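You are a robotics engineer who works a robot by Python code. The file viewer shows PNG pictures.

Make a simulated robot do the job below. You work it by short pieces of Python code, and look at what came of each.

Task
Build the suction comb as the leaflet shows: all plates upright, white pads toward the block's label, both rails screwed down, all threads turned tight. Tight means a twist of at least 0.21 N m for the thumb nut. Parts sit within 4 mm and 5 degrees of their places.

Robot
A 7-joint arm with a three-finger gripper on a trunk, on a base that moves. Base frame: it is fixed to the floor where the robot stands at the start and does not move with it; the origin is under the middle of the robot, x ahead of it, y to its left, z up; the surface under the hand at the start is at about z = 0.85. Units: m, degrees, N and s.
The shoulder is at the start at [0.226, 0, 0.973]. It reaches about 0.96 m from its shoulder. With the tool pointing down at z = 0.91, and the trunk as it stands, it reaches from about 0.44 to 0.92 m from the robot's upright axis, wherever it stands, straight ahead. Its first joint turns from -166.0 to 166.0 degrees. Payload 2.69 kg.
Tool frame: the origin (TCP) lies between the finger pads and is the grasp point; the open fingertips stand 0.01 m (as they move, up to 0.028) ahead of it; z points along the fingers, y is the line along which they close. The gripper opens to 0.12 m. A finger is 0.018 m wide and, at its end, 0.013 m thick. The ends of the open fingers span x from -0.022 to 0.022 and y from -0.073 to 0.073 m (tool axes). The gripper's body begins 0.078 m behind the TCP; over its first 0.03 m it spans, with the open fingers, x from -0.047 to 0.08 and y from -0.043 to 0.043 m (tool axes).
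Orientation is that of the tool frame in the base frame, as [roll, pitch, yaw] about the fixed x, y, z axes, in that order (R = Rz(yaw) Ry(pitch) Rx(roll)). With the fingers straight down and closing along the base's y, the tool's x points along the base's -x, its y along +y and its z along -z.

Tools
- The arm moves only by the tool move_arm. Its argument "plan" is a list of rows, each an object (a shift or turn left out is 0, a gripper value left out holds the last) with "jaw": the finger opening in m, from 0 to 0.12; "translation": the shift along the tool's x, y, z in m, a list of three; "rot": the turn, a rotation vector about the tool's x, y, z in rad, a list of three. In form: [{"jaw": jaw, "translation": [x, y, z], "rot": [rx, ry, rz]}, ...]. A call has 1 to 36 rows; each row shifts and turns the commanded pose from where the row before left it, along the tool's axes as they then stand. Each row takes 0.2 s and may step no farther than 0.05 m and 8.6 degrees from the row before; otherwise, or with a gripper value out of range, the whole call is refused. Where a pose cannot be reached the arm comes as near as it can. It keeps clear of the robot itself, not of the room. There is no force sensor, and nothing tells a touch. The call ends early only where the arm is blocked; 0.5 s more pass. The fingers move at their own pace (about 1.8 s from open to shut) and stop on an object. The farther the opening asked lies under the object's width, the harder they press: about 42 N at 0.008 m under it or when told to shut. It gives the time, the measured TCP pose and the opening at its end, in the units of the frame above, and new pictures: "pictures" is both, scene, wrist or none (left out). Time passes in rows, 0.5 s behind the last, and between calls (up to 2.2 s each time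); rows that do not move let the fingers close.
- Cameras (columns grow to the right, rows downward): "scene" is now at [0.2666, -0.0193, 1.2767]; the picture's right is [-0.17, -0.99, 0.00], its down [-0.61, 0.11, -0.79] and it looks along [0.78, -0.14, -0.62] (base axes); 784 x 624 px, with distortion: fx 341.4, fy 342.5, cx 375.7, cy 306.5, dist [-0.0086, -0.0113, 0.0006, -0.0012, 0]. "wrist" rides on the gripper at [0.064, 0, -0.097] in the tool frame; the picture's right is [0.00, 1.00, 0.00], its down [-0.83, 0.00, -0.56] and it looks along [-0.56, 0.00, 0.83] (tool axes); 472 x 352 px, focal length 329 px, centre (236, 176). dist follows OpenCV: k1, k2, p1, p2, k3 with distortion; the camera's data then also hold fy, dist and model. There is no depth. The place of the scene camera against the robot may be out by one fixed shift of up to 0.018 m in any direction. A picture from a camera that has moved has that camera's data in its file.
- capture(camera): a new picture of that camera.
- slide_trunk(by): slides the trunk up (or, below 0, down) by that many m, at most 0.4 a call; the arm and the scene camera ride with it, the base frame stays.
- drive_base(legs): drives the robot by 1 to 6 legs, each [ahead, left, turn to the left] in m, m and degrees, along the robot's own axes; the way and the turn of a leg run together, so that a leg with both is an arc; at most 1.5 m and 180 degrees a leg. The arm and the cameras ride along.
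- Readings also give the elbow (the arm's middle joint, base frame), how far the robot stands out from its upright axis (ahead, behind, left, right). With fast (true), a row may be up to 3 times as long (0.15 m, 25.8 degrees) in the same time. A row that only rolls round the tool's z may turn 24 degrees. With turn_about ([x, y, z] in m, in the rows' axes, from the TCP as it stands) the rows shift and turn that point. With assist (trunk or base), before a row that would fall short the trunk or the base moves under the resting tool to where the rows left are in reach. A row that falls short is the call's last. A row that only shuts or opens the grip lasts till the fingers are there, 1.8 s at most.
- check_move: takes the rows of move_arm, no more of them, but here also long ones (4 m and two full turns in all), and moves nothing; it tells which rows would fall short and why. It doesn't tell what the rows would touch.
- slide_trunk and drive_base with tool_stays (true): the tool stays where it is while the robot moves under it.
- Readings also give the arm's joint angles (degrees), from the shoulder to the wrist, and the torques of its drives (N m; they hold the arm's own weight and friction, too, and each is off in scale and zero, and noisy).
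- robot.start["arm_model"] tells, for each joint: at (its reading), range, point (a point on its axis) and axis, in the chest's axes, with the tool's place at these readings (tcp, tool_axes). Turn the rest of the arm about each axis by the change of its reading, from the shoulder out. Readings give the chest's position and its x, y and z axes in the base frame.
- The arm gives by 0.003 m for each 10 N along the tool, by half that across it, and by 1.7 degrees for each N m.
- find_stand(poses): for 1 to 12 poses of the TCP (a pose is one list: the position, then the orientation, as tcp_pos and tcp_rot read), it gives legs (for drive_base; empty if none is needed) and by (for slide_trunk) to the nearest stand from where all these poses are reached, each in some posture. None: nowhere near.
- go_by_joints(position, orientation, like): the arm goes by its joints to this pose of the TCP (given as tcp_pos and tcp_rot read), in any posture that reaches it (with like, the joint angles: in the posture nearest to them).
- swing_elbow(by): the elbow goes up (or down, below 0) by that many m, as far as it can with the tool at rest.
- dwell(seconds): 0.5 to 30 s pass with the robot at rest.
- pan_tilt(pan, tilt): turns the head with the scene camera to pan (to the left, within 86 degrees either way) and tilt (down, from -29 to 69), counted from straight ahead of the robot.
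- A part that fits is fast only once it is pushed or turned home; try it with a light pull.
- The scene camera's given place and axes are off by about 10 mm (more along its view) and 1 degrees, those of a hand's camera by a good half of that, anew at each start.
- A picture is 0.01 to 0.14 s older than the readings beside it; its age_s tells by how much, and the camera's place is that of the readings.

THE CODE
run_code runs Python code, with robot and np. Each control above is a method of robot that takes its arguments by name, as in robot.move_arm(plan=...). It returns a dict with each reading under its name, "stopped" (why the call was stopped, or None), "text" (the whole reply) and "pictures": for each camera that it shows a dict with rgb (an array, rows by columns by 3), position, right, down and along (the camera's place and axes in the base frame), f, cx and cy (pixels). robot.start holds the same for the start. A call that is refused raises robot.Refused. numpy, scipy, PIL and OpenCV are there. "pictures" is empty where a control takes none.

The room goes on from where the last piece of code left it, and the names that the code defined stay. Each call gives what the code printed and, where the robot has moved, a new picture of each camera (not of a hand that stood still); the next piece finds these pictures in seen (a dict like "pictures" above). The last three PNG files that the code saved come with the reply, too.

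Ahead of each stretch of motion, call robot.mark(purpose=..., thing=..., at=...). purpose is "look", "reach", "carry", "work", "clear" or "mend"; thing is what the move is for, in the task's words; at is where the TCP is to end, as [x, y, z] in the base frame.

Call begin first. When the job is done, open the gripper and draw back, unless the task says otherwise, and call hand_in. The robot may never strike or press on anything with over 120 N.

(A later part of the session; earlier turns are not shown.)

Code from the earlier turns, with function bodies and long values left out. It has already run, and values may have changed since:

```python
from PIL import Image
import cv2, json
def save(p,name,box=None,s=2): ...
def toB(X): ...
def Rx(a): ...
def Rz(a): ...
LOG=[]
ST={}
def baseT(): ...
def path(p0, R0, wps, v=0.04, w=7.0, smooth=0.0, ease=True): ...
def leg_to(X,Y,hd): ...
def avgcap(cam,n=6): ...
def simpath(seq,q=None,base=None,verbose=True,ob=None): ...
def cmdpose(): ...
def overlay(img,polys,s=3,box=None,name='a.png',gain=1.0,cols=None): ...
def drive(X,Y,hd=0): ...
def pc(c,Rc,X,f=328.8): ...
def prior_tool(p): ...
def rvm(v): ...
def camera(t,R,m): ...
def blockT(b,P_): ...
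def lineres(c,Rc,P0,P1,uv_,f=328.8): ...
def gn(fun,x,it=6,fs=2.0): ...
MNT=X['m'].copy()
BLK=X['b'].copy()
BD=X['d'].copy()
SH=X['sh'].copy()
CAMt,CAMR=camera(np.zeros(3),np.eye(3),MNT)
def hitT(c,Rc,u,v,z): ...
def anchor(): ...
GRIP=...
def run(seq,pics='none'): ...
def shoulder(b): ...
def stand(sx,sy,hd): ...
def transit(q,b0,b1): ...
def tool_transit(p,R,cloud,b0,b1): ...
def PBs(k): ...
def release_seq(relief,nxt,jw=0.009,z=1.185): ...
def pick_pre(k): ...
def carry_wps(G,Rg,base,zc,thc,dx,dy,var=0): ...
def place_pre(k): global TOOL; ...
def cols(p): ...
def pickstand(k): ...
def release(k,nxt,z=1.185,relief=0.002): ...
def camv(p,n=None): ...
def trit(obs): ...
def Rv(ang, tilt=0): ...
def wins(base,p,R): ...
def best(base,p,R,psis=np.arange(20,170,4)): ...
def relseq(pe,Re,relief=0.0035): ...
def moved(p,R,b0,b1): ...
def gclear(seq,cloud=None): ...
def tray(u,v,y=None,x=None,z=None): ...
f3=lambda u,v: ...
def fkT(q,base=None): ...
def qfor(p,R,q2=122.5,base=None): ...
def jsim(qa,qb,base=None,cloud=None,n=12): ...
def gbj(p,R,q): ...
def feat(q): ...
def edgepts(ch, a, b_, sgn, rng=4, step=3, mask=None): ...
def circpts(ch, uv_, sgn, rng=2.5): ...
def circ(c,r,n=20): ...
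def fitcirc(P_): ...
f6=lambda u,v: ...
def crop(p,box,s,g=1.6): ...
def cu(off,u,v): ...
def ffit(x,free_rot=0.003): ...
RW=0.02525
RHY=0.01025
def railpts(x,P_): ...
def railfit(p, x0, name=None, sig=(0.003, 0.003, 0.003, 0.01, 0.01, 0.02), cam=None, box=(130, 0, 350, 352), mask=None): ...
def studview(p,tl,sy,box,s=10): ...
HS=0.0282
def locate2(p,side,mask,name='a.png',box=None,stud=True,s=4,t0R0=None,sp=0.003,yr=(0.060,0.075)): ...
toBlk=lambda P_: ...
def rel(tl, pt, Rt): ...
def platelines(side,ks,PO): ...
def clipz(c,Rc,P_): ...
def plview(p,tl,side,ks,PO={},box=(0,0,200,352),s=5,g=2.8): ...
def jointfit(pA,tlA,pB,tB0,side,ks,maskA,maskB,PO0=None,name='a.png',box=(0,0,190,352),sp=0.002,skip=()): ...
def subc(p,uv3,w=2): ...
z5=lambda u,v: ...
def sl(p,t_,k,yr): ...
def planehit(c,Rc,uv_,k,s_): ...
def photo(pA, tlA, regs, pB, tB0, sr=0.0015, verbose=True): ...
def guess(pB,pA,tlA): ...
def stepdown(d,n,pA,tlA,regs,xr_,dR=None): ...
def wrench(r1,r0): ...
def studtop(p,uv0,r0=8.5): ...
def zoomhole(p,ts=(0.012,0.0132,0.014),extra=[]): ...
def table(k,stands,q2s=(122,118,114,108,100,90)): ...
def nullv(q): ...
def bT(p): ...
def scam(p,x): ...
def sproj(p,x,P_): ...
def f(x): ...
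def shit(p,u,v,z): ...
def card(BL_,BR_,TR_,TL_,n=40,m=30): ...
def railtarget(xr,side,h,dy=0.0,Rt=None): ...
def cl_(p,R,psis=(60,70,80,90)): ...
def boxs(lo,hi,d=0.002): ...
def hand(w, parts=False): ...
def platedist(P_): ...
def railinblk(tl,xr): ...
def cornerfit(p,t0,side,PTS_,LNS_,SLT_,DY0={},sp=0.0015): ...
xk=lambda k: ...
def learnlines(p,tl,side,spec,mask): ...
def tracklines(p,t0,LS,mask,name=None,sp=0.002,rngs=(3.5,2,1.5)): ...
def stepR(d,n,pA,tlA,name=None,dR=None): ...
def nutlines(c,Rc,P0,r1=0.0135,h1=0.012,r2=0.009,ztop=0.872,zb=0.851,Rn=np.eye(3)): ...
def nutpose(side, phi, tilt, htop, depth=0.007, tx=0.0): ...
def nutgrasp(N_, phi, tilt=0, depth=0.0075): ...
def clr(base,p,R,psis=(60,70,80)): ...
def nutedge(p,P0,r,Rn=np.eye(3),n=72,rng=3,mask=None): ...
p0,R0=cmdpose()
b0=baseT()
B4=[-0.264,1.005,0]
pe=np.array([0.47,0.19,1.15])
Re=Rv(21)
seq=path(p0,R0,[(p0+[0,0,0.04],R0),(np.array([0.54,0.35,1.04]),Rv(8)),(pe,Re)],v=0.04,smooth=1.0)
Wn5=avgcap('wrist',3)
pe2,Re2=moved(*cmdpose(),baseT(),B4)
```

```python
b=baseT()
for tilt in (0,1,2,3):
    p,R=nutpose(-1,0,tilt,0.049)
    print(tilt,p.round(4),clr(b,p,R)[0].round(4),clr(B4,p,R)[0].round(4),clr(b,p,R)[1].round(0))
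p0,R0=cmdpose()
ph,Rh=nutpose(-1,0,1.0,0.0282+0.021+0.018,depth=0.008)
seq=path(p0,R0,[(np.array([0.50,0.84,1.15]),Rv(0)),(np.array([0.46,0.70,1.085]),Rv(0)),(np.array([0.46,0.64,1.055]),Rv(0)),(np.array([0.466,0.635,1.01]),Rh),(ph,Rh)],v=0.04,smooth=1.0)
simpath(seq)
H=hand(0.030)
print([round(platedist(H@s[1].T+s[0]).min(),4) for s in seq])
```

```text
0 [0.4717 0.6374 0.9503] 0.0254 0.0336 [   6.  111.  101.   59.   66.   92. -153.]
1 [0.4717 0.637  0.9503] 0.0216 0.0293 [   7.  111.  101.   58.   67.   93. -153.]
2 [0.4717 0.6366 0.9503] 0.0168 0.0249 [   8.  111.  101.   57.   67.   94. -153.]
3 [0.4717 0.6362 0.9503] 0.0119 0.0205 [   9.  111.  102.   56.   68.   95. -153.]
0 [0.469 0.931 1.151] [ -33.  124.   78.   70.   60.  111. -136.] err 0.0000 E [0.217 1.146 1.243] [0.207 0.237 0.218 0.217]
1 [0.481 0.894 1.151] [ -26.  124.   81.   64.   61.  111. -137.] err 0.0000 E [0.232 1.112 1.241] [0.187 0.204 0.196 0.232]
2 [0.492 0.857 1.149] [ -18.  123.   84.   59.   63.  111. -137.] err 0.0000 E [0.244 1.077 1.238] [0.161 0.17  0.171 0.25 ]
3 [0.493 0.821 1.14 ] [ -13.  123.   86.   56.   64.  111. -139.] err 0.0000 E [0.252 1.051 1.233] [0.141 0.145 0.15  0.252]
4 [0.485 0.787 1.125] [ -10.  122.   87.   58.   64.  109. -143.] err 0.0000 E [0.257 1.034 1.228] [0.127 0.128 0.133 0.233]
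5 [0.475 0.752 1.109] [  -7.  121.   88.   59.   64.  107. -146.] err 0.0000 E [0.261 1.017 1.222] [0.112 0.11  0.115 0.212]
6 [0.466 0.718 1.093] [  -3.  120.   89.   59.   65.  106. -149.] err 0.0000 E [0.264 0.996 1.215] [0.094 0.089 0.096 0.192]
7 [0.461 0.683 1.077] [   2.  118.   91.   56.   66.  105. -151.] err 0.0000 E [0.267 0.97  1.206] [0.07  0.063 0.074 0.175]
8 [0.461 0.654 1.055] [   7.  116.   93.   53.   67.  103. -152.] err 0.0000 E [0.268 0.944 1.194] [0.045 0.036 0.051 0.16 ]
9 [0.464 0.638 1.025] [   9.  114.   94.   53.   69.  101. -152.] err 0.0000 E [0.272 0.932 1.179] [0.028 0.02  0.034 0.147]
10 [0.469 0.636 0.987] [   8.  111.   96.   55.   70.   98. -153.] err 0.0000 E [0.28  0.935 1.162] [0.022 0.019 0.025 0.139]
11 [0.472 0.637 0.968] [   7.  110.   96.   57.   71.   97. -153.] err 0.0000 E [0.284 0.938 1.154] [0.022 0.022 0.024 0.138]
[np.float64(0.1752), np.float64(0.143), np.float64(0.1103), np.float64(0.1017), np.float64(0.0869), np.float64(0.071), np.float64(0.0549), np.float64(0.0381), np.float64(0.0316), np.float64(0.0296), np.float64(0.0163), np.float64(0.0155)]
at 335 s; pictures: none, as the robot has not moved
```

```python
p,R=nutpose(-1,0,2,0.042);p2,R2=nutpose(-1,0,1,0.105)
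for sy in (0.98,1.0,1.015,1.03,1.05,1.08,1.11,1.15):
    row=[]
    for sx in (-0.06,-0.05,-0.04,-0.03,-0.02,-0.01,0.0,0.02):
        bb=stand(sx,sy,0);row.append('%5.0f/%3.0f'%(clr(bb,p,R)[0]*1000,clr(bb,p2,R2)[0]*1000))
    print(sy,' '.join(row))
print(ST['r']['stands out'],ST['r']['text'][-900:])
```

```text
0.98    12/  7    18/ 18    24/ 23    29/ 28    34/ 32    38/ 36    41/ 39    46/ 44
1.0    10/  2    19/ 14    25/ 23    32/ 29    37/ 34    42/ 39    46/ 43    52/ 50
1.015     6/ -4    17/  9    25/ 22    32/ 29    38/ 35    44/ 40    49/ 45    56/ 54
1.03     1/-11    14/  3    24/ 17    32/ 28    39/ 35    45/ 41    50/ 47    59/ 57
1.05    -9/-25     5/ -9    19/  7    30/ 21    38/ 33    45/ 40    52/ 47    62/ 59
1.08   -35/-1000   -15/-39     1/-18    16/  0    30/ 17    41/ 32    49/ 43    63/ 59
1.11 -1000/-1000 -1000/-1000   -34/-1000   -10/-44     8/-17    23/  5    37/ 23    58/ 51
1.15 -1000/-1000 -1000/-1000 -1000/-1000 -1000/-1000 -1000/-1000 -1000/-1000   -11/-1000    28/  5
[0.786, 0.306, 0.306, 0.306] time: 334.9
tcp_pos: [1.3623, 0.1337, 1.1518]
tcp_rot: [-179.8, -0.1, 37.2]
width: 0.0292
joint angles: [-36.3, 124.0, 76.5, 72.8, 59.5, 110.7, -136.0]
joint torques: [0.32, 16.86, -8.4, -4.06, -0.17, 0.16, 0.0]
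elbow: [1.383, 0.4677, 1.2451]
trunk travel left (down, up): [-0.614, -0.001]
robot x, y, heading: [0.9721, 0.7621, -52.9]
stands out: [0.786, 0.306, 0.306, 0.306]
chest position: [1.0508, 0.6597, 1.037]
chest axes: [[0.6079, -0.794, -0.0004], [0.794, 0.6079, -0.0007], [0.0008, 0.0001, 1.0]]
head pan, tilt: [-34.9, 45.0]
at 335 s; pictures: none, as the robot has not moved
```

```python
Wb4=avgcap('wrist',4)
B5=[-0.250,1.008,0.23]
pe2,Re2=moved(*cmdpose(),baseT(),B5)
robot.mark(purpose='carry',thing='thumb nut',at=[float(x) for x in toB(pe2)])
drive(*B5);anchor();print(cmdpose());print(shoulder(baseT()))
b=baseT()
for tilt in (0,1,2,3):
    p,R=nutpose(-1,0,tilt,0.049)
    print(tilt,p.round(4),clr(b,p,R)[0].round(4))
```

```text
t 336.0 stop None | p [0.4874 0.9438 1.1517] z [-0.004  0.002 -1.   ] y [ 1.     0.006 -0.003] w 0.0292 
 q [-36.3, 124.0, 76.5, 72.8, 59.5, 110.7, -136.0] tq [0.32, 16.91, -8.23, -4.1, -0.15, 0.22, 0.04] elb [0.234 1.156 1.247] base [-0.2485  1.0082  0.5301] chest z 1.0369
[]
 err mm [-0.7 -3.8 -0.1] deg [-0.04 -0.02 -0.27]
(array([0.4872, 0.9432, 1.1508]), array([[-0.0054,  1.    , -0.0041],
       [ 1.    ,  0.0054,  0.0023],
       [ 0.0024, -0.0041, -1.    ]]))
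[-0.024   1.0103]
0 [0.4717 0.6374 0.9503] 0.043
1 [0.4717 0.637  0.9503] 0.039
2 [0.4717 0.6366 0.9503] 0.0349
3 [0.4717 0.6362 0.9503] 0.0307
at 336 s; pictures: scene, wrist
```

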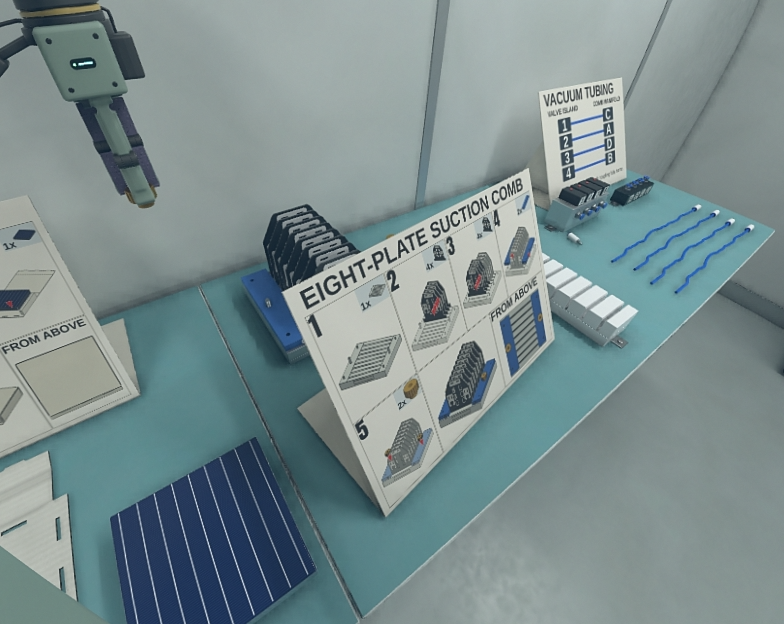

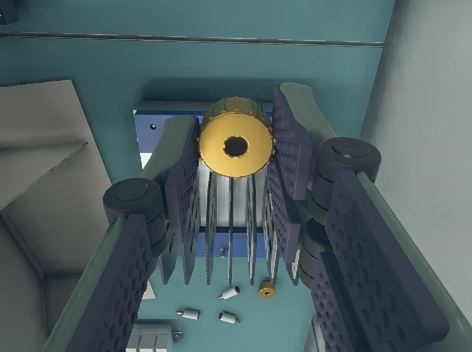

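```python
p0,R0=cmdpose()
ph,Rh=nutpose(-1,0,0.5,0.0282+0.021+0.025,depth=0.008)
seq=path(p0,R0,[(np.array([0.485,0.84,1.14]),Rv(0)),(np.array([0.465,0.70,1.085]),Rv(0)),(np.array([0.465,0.643,1.055]),Rv(0)),(np.array([0.469,0.636,1.01]),Rh),(ph,Rh)],v=0.04,smooth=1.0)
simpath(seq)
H=np.vstack([hand(0.030),circ([0.001,0,0.039],0.015)])
print([round(float(platedist(H@s[1].T+s[0]).min()),4) for s in seq])
```

```text
0 [0.487 0.925 1.149] [ -34.  124.   78.   72.   60.  110. -137.] err 0.0000 E [0.239 1.147 1.243] [0.19  0.238 0.222 0.211]
1 [0.486 0.889 1.145] [ -29.  124.   79.   71.   60.  110. -140.] err 0.0000 E [0.25  1.125 1.243] [0.182 0.217 0.204 0.229]
2 [0.485 0.853 1.14 ] [ -24.  124.   80.   70.   60.  109. -143.] err 0.0000 E [0.259 1.102 1.242] [0.168 0.196 0.186 0.248]
3 [0.482 0.818 1.131] [ -20.  124.   82.   69.   60.  108. -146.] err 0.0000 E [0.267 1.081 1.239] [0.153 0.176 0.169 0.237]
4 [0.477 0.784 1.118] [ -16.  123.   84.   69.   60.  106. -149.] err 0.0000 E [0.274 1.06  1.235] [0.138 0.156 0.151 0.222]
5 [0.472 0.751 1.105] [ -11.  122.   86.   68.   61.  105. -151.] err 0.0000 E [0.281 1.037 1.229] [0.121 0.135 0.133 0.207]
6 [0.468 0.717 1.091] [  -6.  121.   87.   66.   62.  104. -153.] err 0.0000 E [0.286 1.012 1.223] [0.102 0.112 0.114 0.193]
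7 [0.466 0.684 1.076] [  -1.  120.   90.   64.   63.  103. -155.] err 0.0000 E [0.29  0.985 1.214] [0.08  0.087 0.094 0.179]
8 [0.466 0.657 1.056] [   3.  118.   92.   61.   65.  102. -156.] err 0.0000 E [0.293 0.962 1.203] [0.059 0.065 0.075 0.165]
9 [0.467 0.641 1.028] [   5.  116.   93.   61.   66.  100. -156.] err 0.0000 E [0.298 0.951 1.189] [0.045 0.052 0.062 0.152]
10 [0.47  0.637 0.993] [   5.  113.   95.   63.   67.   97. -157.] err 0.0000 E [0.305 0.952 1.175] [0.04  0.051 0.055 0.142]
11 [0.472 0.637 0.975] [   4.  112.   95.   65.   68.   95. -158.] err 0.0000 E [0.309 0.955 1.167] [0.041 0.053 0.054 0.14 ]
[0.1686, 0.1353, 0.1016, 0.0793, 0.0667, 0.0535, 0.0399, 0.0248, 0.0293, 0.0288, 0.016, 0.0155]
at 336 s; pictures: none, as the robot has not moved
```

```python
seq=path(p0,R0,[(np.array([0.485,0.84,1.14]),Rv(0)),(np.array([0.468,0.70,1.092]),Rv(0)),(np.array([0.467,0.641,1.058]),Rv(0)),(np.array([0.470,0.635,1.01]),Rh),(ph+[0,-0.001,0],Rh)],v=0.04,smooth=1.0)
robot.mark(purpose='carry',thing='thumb nut',at=[float(x) for x in toB(ph)])
run(seq)
Wh1=avgcap('wrist',6)
tl=prior_tool(Wh1);c,Rc=camera(*tl,MNT)
sc=blockT(BLK,[[0,-0.1,HS]])[0]
overlay(Wh1['rgb'],[pc(c,Rc,circ(sc,0.003)),pc(c,Rc,circ(sc-[0,0,HS-0.014],0.0047))],4,None,'w.png',1.5);print(tl)
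```

```text
t 338.8 stop None | p [0.4722 0.6389 0.9773] z [ 0.     0.007 -1.   ] y [ 1.    -0.003  0.   ] w 0.0292 
 q [3.5, 111.7, 94.2, 65.6, 68.6, 95.6, -158.5] tq [0.46, 21.44, -8.81, -3.36, -0.03, 0.23, 0.03] elb [0.311 0.96  1.166] base [-0.2484  1.0082  0.5301] chest z 1.0366
 err mm [0.5 2.7 2.8] deg [-0.1   0.    0.22] rows 12 []
(array([0.4719, 0.6381, 0.9772]), array([[ 0.0034,  1.    , -0.0007],
       [ 1.    , -0.0034,  0.0064],
       [ 0.0064, -0.0007, -1.    ]]))
at 339 s; pictures: scene, wrist, w.png
```

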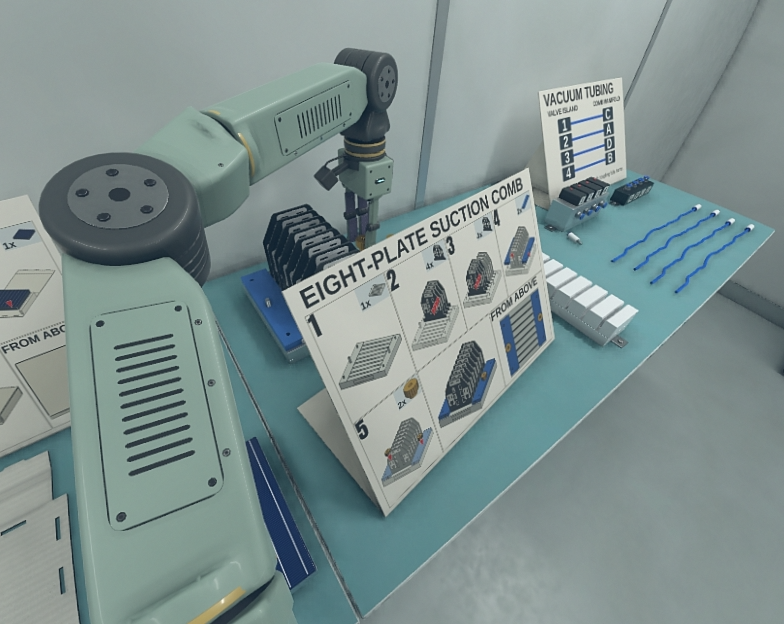

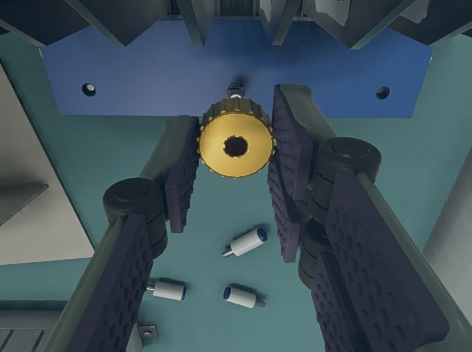

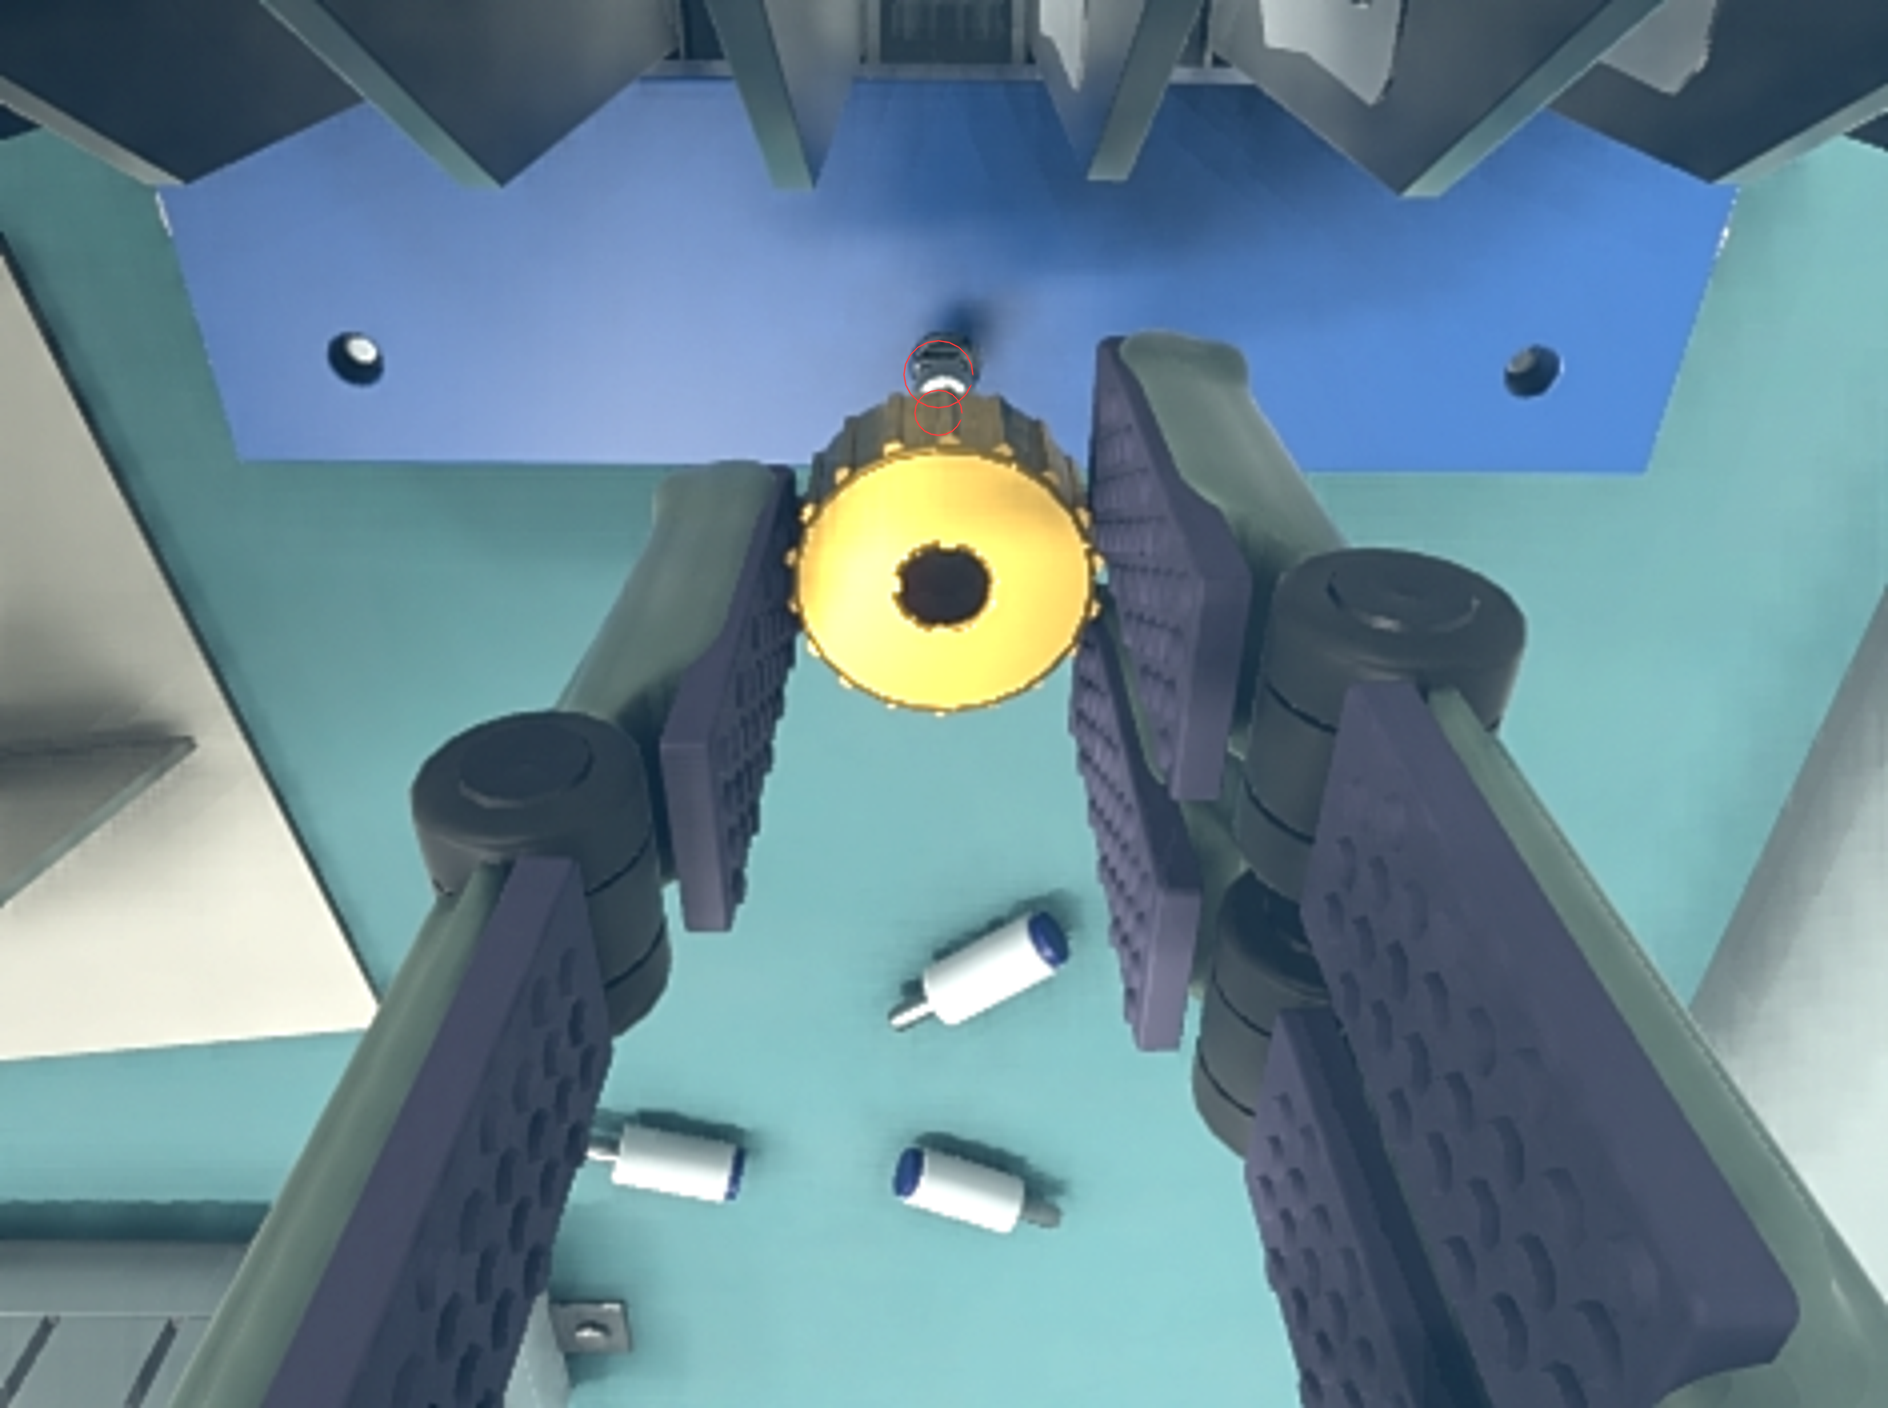

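```python
print(BD,SH,RW,RHY,HS)
a=crop(Wh1,(210,70,262,112),18,1.3);a.save('a.png')
b1=crop(Wh1,(70,75,110,105),18,1.5);b2=crop(Wh1,(362,78,402,108),18,1.5)
im=Image.new('RGB',(1440,540));im.paste(b1,(0,0));im.paste(b2,(720,0));im.save('b.png')
```

```text
[0.1051 0.1152 0.0789 0.024  0.0034] [0.1498 0.0192 0.102  0.0773 0.0626 0.0348] 0.02525 0.01025 0.0282
at 339 s; pictures: a.png, b.png
```

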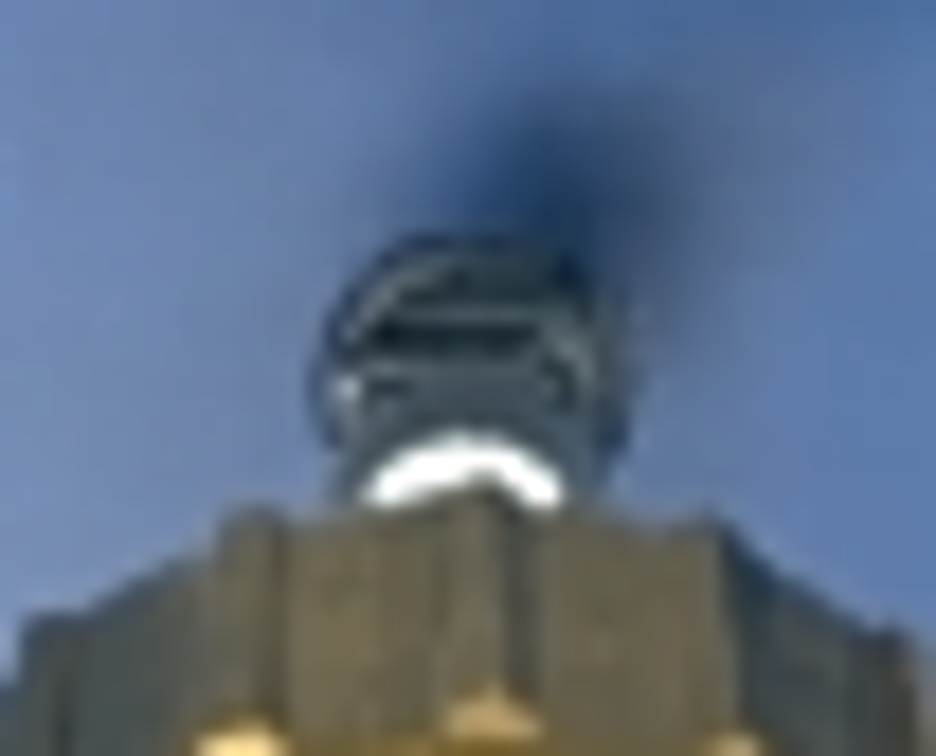

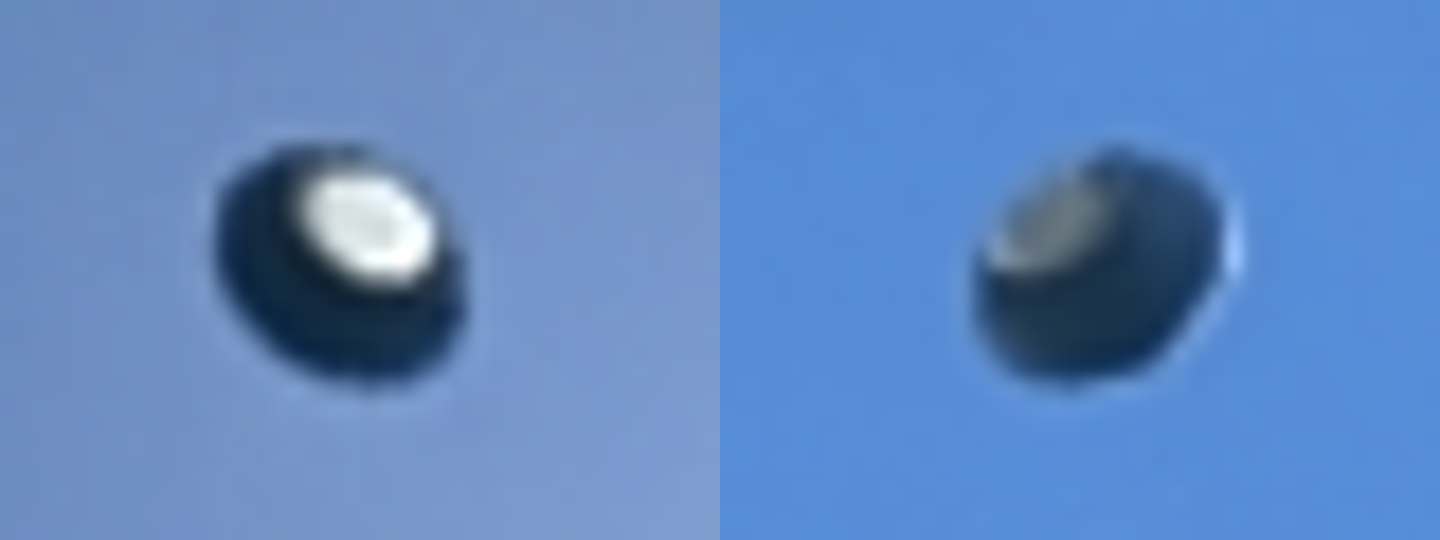

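```python
def handmask(w,extra=True,dil=3):
    m=np.zeros((352,472),np.uint8);Hp=hand(w,True)
    for k in ('T','F1','F2'):
        P_=Hp[k];
        for lo,hi in ((-0.022,0.03),(-0.036,-0.016),(-0.075,-0.026)):
            Q=P_[(P_[:,2]>=lo)&(P_[:,2]<=hi)];cv2.fillConvexPoly(m,cv2.convexHull(np.clip(pc(CAMt,CAMR,Q),-2000,2000).astype(np.int32)),1)
    if extra:
        Q=np.vstack([circ([.001,0,.018],.0155),circ([.001,0,.032],.0155)]);cv2.fillConvexPoly(m,cv2.convexHull(pc(CAMt,CAMR,Q).astype(np.int32)),1)
    return cv2.dilate(m,np.ones((2*dil+1,2*dil+1),np.uint8))>0
def platemask(c,Rc,dil=3):
    m=np.zeros((352,472),np.uint8)
    prof=np.array([[SH[4],0.0197],[SH[4],SH[2]],[SH[5],SH[0]],[-SH[5],SH[0]],[-SH[4],SH[2]],[-SH[4],0.0197]])
    pr=np.vstack([np.linspace(prof[i],prof[(i+1)%6],25) for i in range(6)])
    for k in range(8):
        Q=np.vstack([blockT(BLK,np.c_[np.full(len(pr),(k-3.5)*BD[3]+s_),pr[:,0],pr[:,1]-0.0197]) for s_ in(-.002,.002)]);Q=Q[(Q-c)@Rc[:,2]>0.01]
        if len(Q)>3: cv2.fillConvexPoly(m,cv2.convexHull(np.clip(pc(c,Rc,Q),-3000,3000).astype(np.int32)),1)
    return cv2.dilate(m,np.ones((2*dil+1,2*dil+1),np.uint8))>0
def locrail(p,side,t0=None,w=0.029,name='a.png',sp=0.003,sr=0.003,rngs=(5,2.5,1.5),box=None,s=4,vb=True):
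    t0=t0 or prior_tool(p);img=p['rgb'].astype(float);chB=img[...,2]-img[...,1];chB=np.clip(chB*2,-20,200);x=np.zeros(6);tl=lambda x:(t0[0]+x[:3],rvm(x[3:])@t0[1]);hm=handmask(w);ht=0.014
    yo=0.1+RW-RHY;yi=yo-2*RW;L_=0.1003
    SG=[[[-L_,yo,ht],[L_,yo,ht]],[[-L_,yi,ht],[L_,yi,ht]],[[-L_,yi,ht],[-L_,yo,ht]],[[L_,yi,ht],[L_,yo,ht]]]
    for rng in rngs:
        c,Rc=camera(*tl(x),MNT);mk=hm|platemask(c,Rc);cb=toBlk(c)[0];E=[];Hs=[]
        for i,sg in enumerate(SG):
            sg=np.array(sg)*[1,side,1]
            vis=[cb[1]*side>yo,cb[1]*side<yi,cb[0]<-L_,cb[0]>L_][i]   # side face seen: use its foot
            if vis: sg=sg*[1,1,0]
            P_=blockT(BLK,sg)
            if min((P_-c)@Rc[:,2])<0.02: continue
            a,b_=pc(c,Rc,P_);d=b_-a;n=np.array([-d[1],d[0]]);m_=pc(c,Rc,blockT(BLK,[[0,side*(yo+yi)/2,ht]]))[0]-(a+b_)/2
            u_=edgepts(chB,a,b_,1 if m_@n>0 else -1,rng,3,mk)
            if len(u_)>2: E.append((P_,u_))
        for hx in (-.08,.08):
            h=blockT(BLK,[[hx,side*0.1,ht]])[0];u0=pc(c,Rc,circ(h,.00345));uc=u0.mean(0)
            if 10<uc[0]<462 and 10<uc[1]<342 and not mk[u0[:,1].astype(int).clip(0,351),u0[:,0].astype(int).clip(0,471)].any():
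                u_=circpts(img[...,2]-img[...,0],u0,1,min(rng,3.5))
                if len(u_)>8: Hs.append((h,u_))
        def f(x):
            c,Rc=camera(*tl(x),MNT);r=[x[:3]/sp,x[3:]/sr]+[lineres(c,Rc,P_[0],P_[1],u_)/(0.3*np.sqrt(max(1,len(u_)/4))) for P_,u_ in E]
            for h,u_ in Hs: r.append((np.linalg.norm(np.array([hitT(c,Rc,*u,h[2]) for u in u_])-h,axis=1)-0.00345)/(0.00015*np.sqrt(len(u_)/4)))
            return np.concatenate(r)
        x,C_,rr=gn(f,x,4,1.0)
    c,Rc=camera(*tl(x),MNT)
    if vb: print('locrail d',(x[:3]*1000).round(2),np.degrees(x[3:]).round(2),'sd',(np.sqrt(np.diag(C_))*[1e3,1e3,1e3,57,57,57]).round(2),[(len(u_),round(float(np.median(lineres(c,Rc,P_[0],P_[1],u_))),2)) for P_,u_ in E],len(Hs))
    if name:
        pl_=[[u] for e in E+Hs for u in e[1][::2]];n0=len(pl_);sc=blockT(BLK,[[0,side*0.1,HS]])[0]
        pl_+=[pc(c,Rc,P_) for P_,_ in E]+[pc(c,Rc,circ(h,.00345)) for h,_ in Hs]+[pc(c,Rc,circ(sc,.003)),pc(c,Rc,circ(sc-[0,0,HS-ht],.0047))]
        overlay(p['rgb'],pl_,s,box,name,1.3,[(0,255,0)]*n0+[(255,60,60)]*(len(pl_)-n0))
    return tl(x)
t0=prior_tool(Wh1);t0=(t0[0]+[-0.0005,-0.0015,0],t0[1])
tlh1=locrail(Wh1,-1,t0,box=(0,0,472,180))
print(tlh1,toBlk(tlh1[0]))
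c,Rc=camera(*tlh1,MNT);sc=blockT(BLK,[[0,-0.1,HS]])[0]
overlay(Wh1['rgb'],[pc(c,Rc,circ(sc,0.003)),pc(c,Rc,circ(sc-[0,0,HS-0.014],0.0047)),pc(c,Rc,circ(sc-[0,0,0.001],0.004))],18,(210,70,262,112),'b.png',1.2);
```

```text
locrail d [-0.58  0.42  0.64] [0.03 0.03 0.07] sd [0.33 0.26 0.09 0.16 0.14 0.07] [(51, -0.07), (3, 0.29), (22, -0.12), (22, 0.1)] 2
(array([0.4708, 0.6371, 0.9779]), array([[ 0.0022,  1.    , -0.0012],
       [ 1.    , -0.0022,  0.007 ],
       [ 0.007 , -0.0012, -1.    ]])) [[-0.0005 -0.1011  0.0956]]
at 339 s; pictures: a.png, b.png
```

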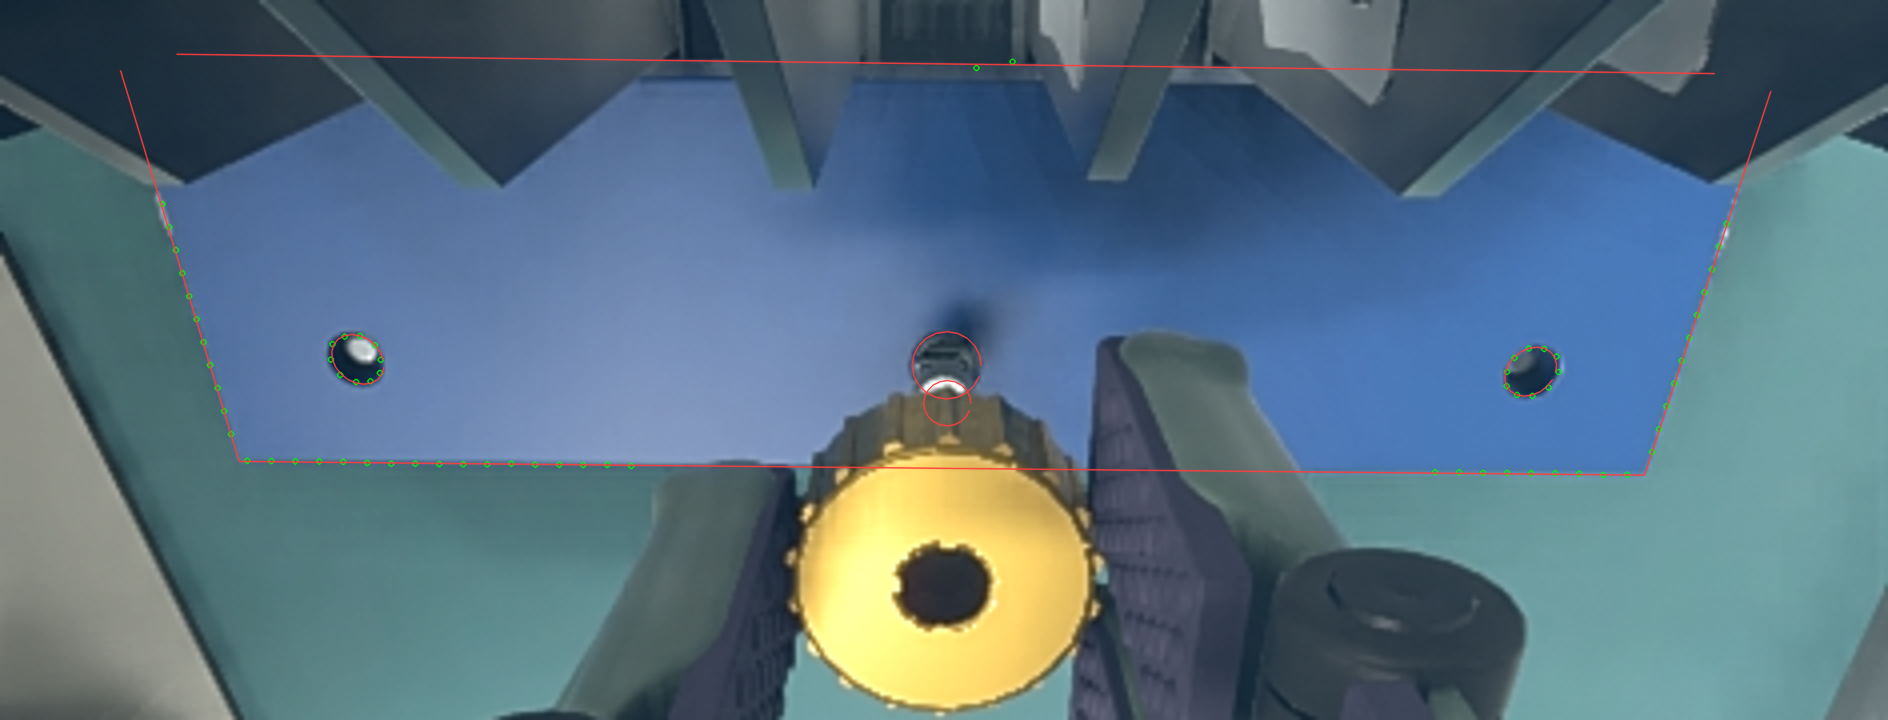

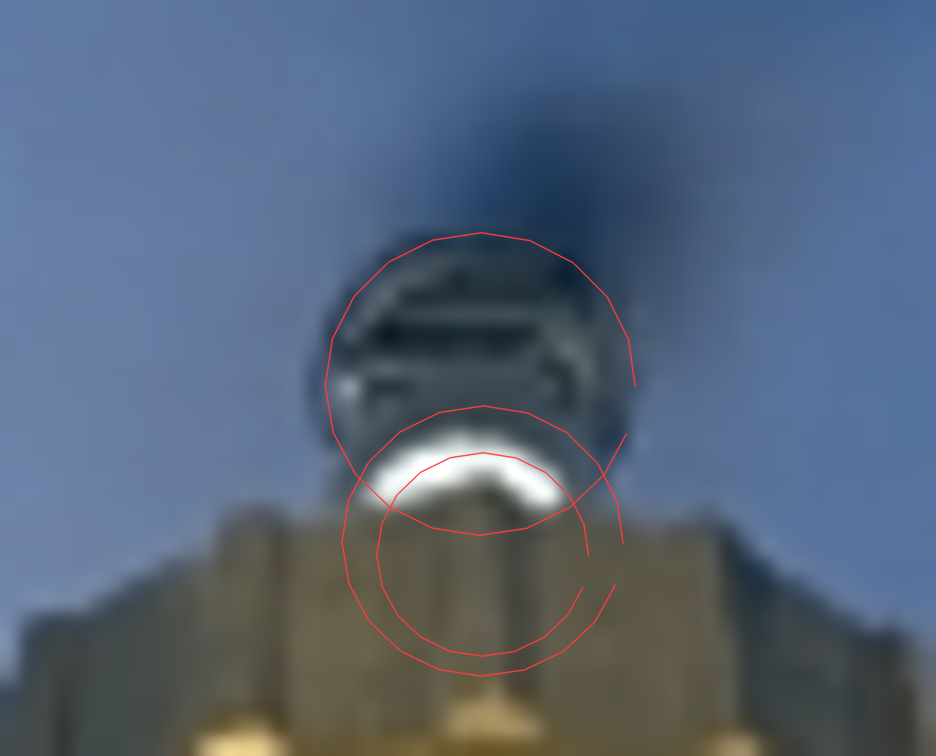

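```python
c,Rc=camera(*tlh1,MNT);STUD=hitT(c,Rc,235.33,99.33,BLK[2]+HS);print('stud vs model',((STUD-sc)*1000).round(2))
for z in (0.0175,0.018,0.0185):
    u_=nutedge(Wh1,np.array([0.0012,-0.0003,z]),0.0142,rng=2)
    P_=np.array([tray(*u,z=z) for u in u_]);print(z,len(u_),np.array(fitcirc(P_)[0])*1000,fitcirc(P_)[1]*2000)
NUTB=np.array([0.0012,-0.0002,0.039])
STUD[:2]=0.7*STUD[:2]+0.3*sc[:2]
Rt=Rz(BLK[3])@Rx(np.radians(0.5))@Rv(0)
pt=STUD+[0,0,0.002]-Rt@NUTB
pc_,Rc_=rel(tlh1,pt,Rt);p0,R0=cmdpose();print('shift',((pc_-p0)*1000).round(1),Rt.round(4))
seq=path(p0,R0,[(np.r_[pc_[:2],pc_[2]+0.010],Rc_),(pc_,Rc_)],v=0.012,smooth=0.5)
robot.mark(purpose='carry',thing='thumb nut',at=[float(x) for x in toB(pt)])
run(seq);RD0=dict(LOG[-1])
Wh2=avgcap('wrist',6)
tlh2=locrail(Wh2,-1,guess(Wh2,Wh1,tlh1),box=(0,0,472,200))
print('nut bottom - stud mm',((tlh2[0]+tlh2[1]@NUTB-STUD)*1000).round(2),tlh2[1][:,2].round(4))
```

```text
stud vs model [-0.51  0.55  0.  ]
0.0175 72 [ 1.3852 -0.1494] 27.628597416083448
0.018 72 [ 1.1281 -0.1884] 27.795206912803867
0.0185 72 [ 1.0156 -0.2445] 28.098297943600155
shift [  0.3  -0.1 -26.4] [[ 0.0068  1.      0.0001]
 [ 0.9999 -0.0068  0.0087]
 [ 0.0087  0.     -1.    ]]
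t 339.9 stop None | p [0.4718 0.6382 0.9497] z [ 0.004  0.012 -1.   ] y [ 1.    -0.012  0.003] w 0.0292 
 q [3.0, 110.0, 95.5, 67.8, 69.9, 93.3, -159.0] tq [-0.22, 21.55, -9.18, -3.0, 0.0, 0.09, -0.02] elb [0.314 0.961 1.158] base [-0.2484  1.0082  0.5301] chest z 1.0366
 err mm [-0.3  2.1  1.5] deg [ 0.1  -0.13 -0.02] rows 4 []
locrail d [1.17 0.42 0.82] [0.03 0.01 0.04] sd [0.26 0.18 0.07 0.16 0.13 0.07] [(55, -0.01), (23, -0.11), (25, 0.12)] 2
nut bottom - stud mm [0.45 0.01 1.27] [ 0.0032  0.0132 -0.9999]
at 340 s; pictures: scene, wrist, a.png
```

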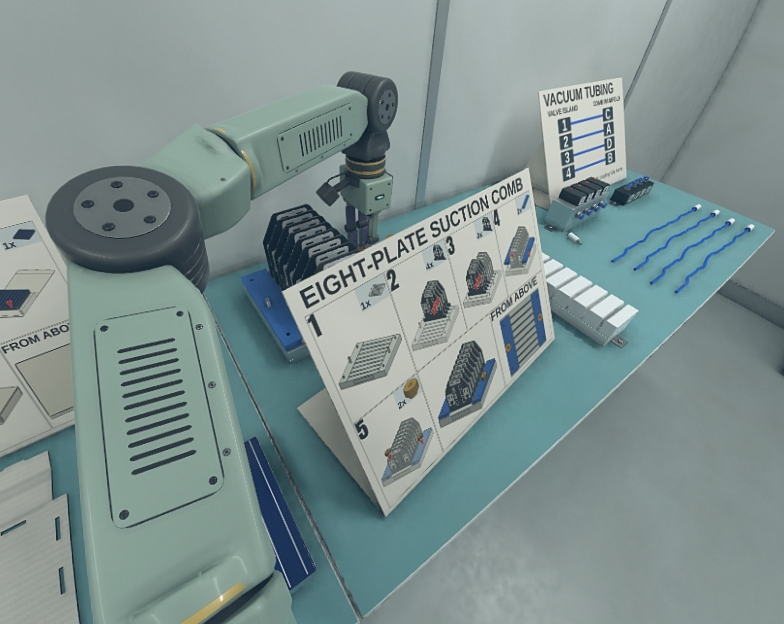

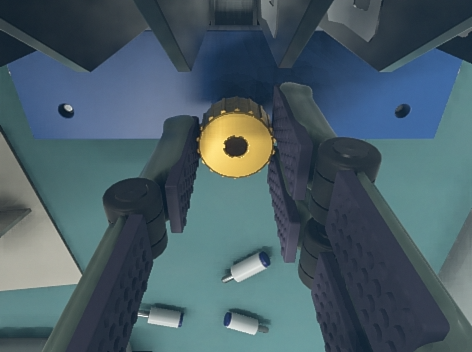

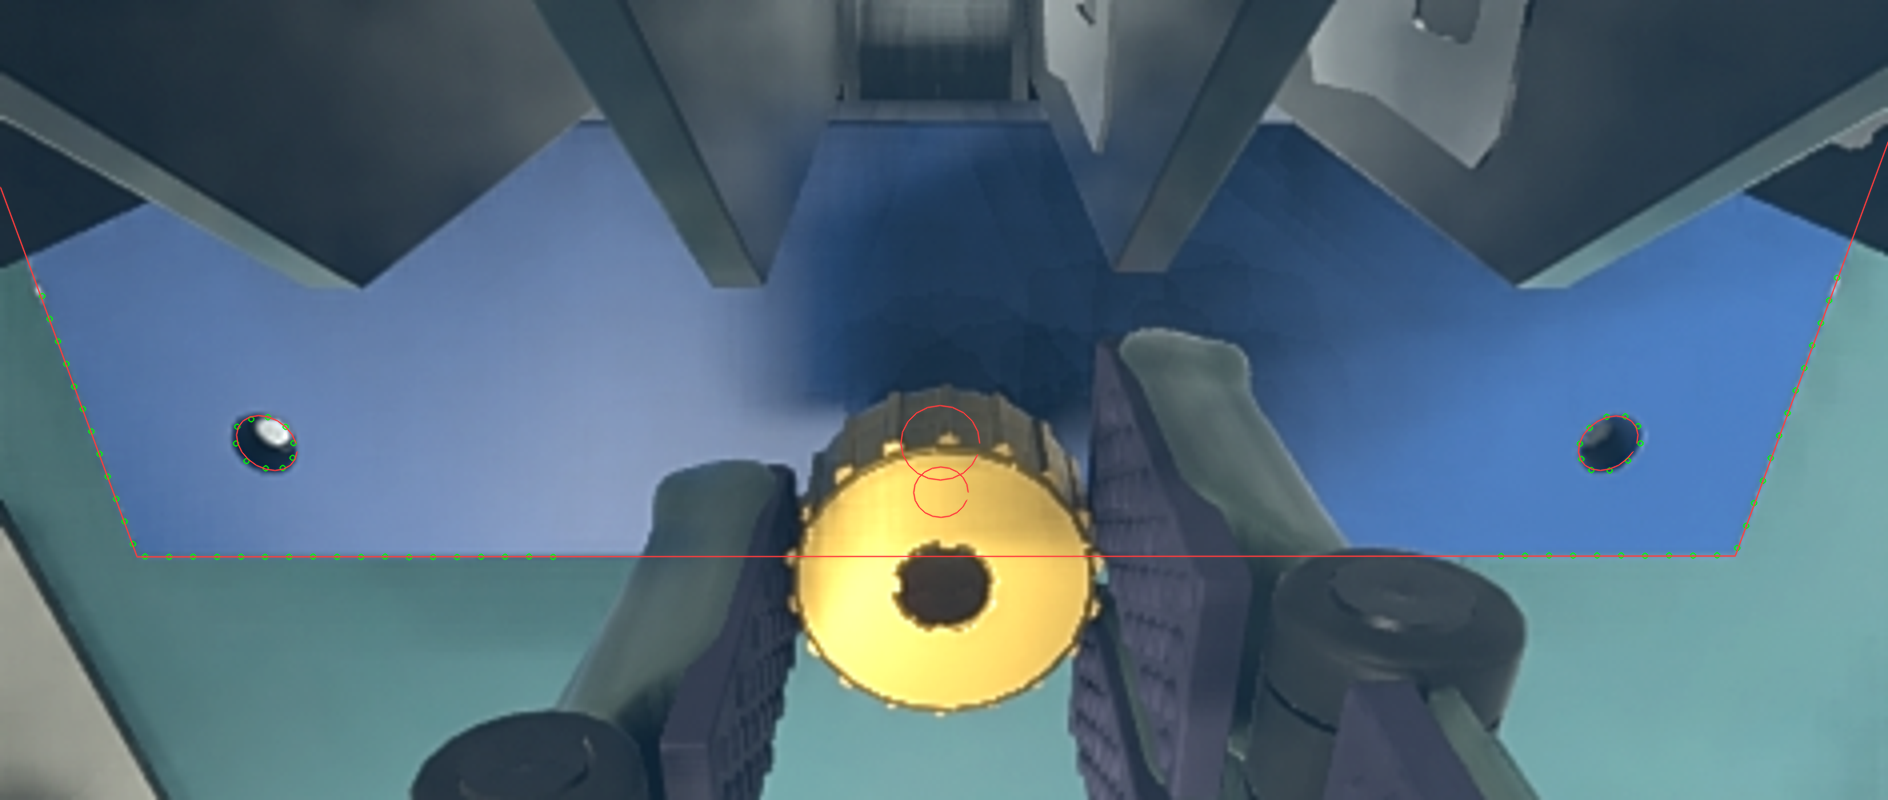

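```python
p0,R0=cmdpose()
seq=[(p0+[-0.0002,0,-0.0025],R0),(p0+[-0.0004,0,-0.005],R0)]
robot.mark(purpose='work',thing='thumb nut',at=[float(x) for x in toB(seq[-1][0])])
run(seq);print('wrench',wrench(LOG[-1],RD0))
def nutstate(W,Wp,tlp,side=-1,name='a.png',**k):
    tl=locrail(W,side,guess(W,Wp,tlp),name=name,**k)
    u_=nutedge(W,np.array([0.0012,-0.0003,0.018]),0.0142,rng=2.5);P_=np.array([tray(*u,z=0.018) for u in u_]);cc,r_=fitcirc(P_)
    print('nut bottom - stud mm',((tl[0]+tl[1]@NUTB-STUD)*1000).round(2),'z axis',tl[1][:,2].round(4),'nut in hand',(cc*1000).round(2),round(r_*2000,2),'cmd z-tool z',round((cmdpose()[0][2]-tl[0][2])*1000,2))
    return tl
Wh3=avgcap('wrist',6);tlh3=nutstate(Wh3,Wh2,tlh2,box=(0,0,472,200))
```

```text
t 340.7 stop None | p [0.4714 0.6375 0.9454] z [ 0.004  0.012 -1.   ] y [ 1.    -0.012  0.003] w 0.0292 
 q [2.8, 109.7, 95.7, 68.5, 70.1, 92.8, -159.4] tq [-0.1, 21.98, -9.26, -2.82, 0.03, 0.08, -0.06] elb [0.316 0.962 1.157] base [-0.2484  1.0082  0.5301] chest z 1.0366
 err mm [-0.3  1.4  2.2] deg [ 0.1  -0.13 -0.02] rows 2 []
wrench [ 0.96 -0.43 -0.2   0.09  0.27 -0.04]
locrail d [ 0.16 -0.01 -1.  ] [0.01 0.01 0.02] sd [0.25 0.16 0.07 0.16 0.13 0.07] [(56, -0.08), (24, -0.11), (25, 0.11)] 2
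nut bottom - stud mm [-0.44 -0.08 -4.34] z axis [ 0.0027  0.0152 -0.9999] nut in hand [ 1.12 -0.15] 27.75 cmd z-tool z -2.02
at 341 s; pictures: scene, wrist, a.png
```

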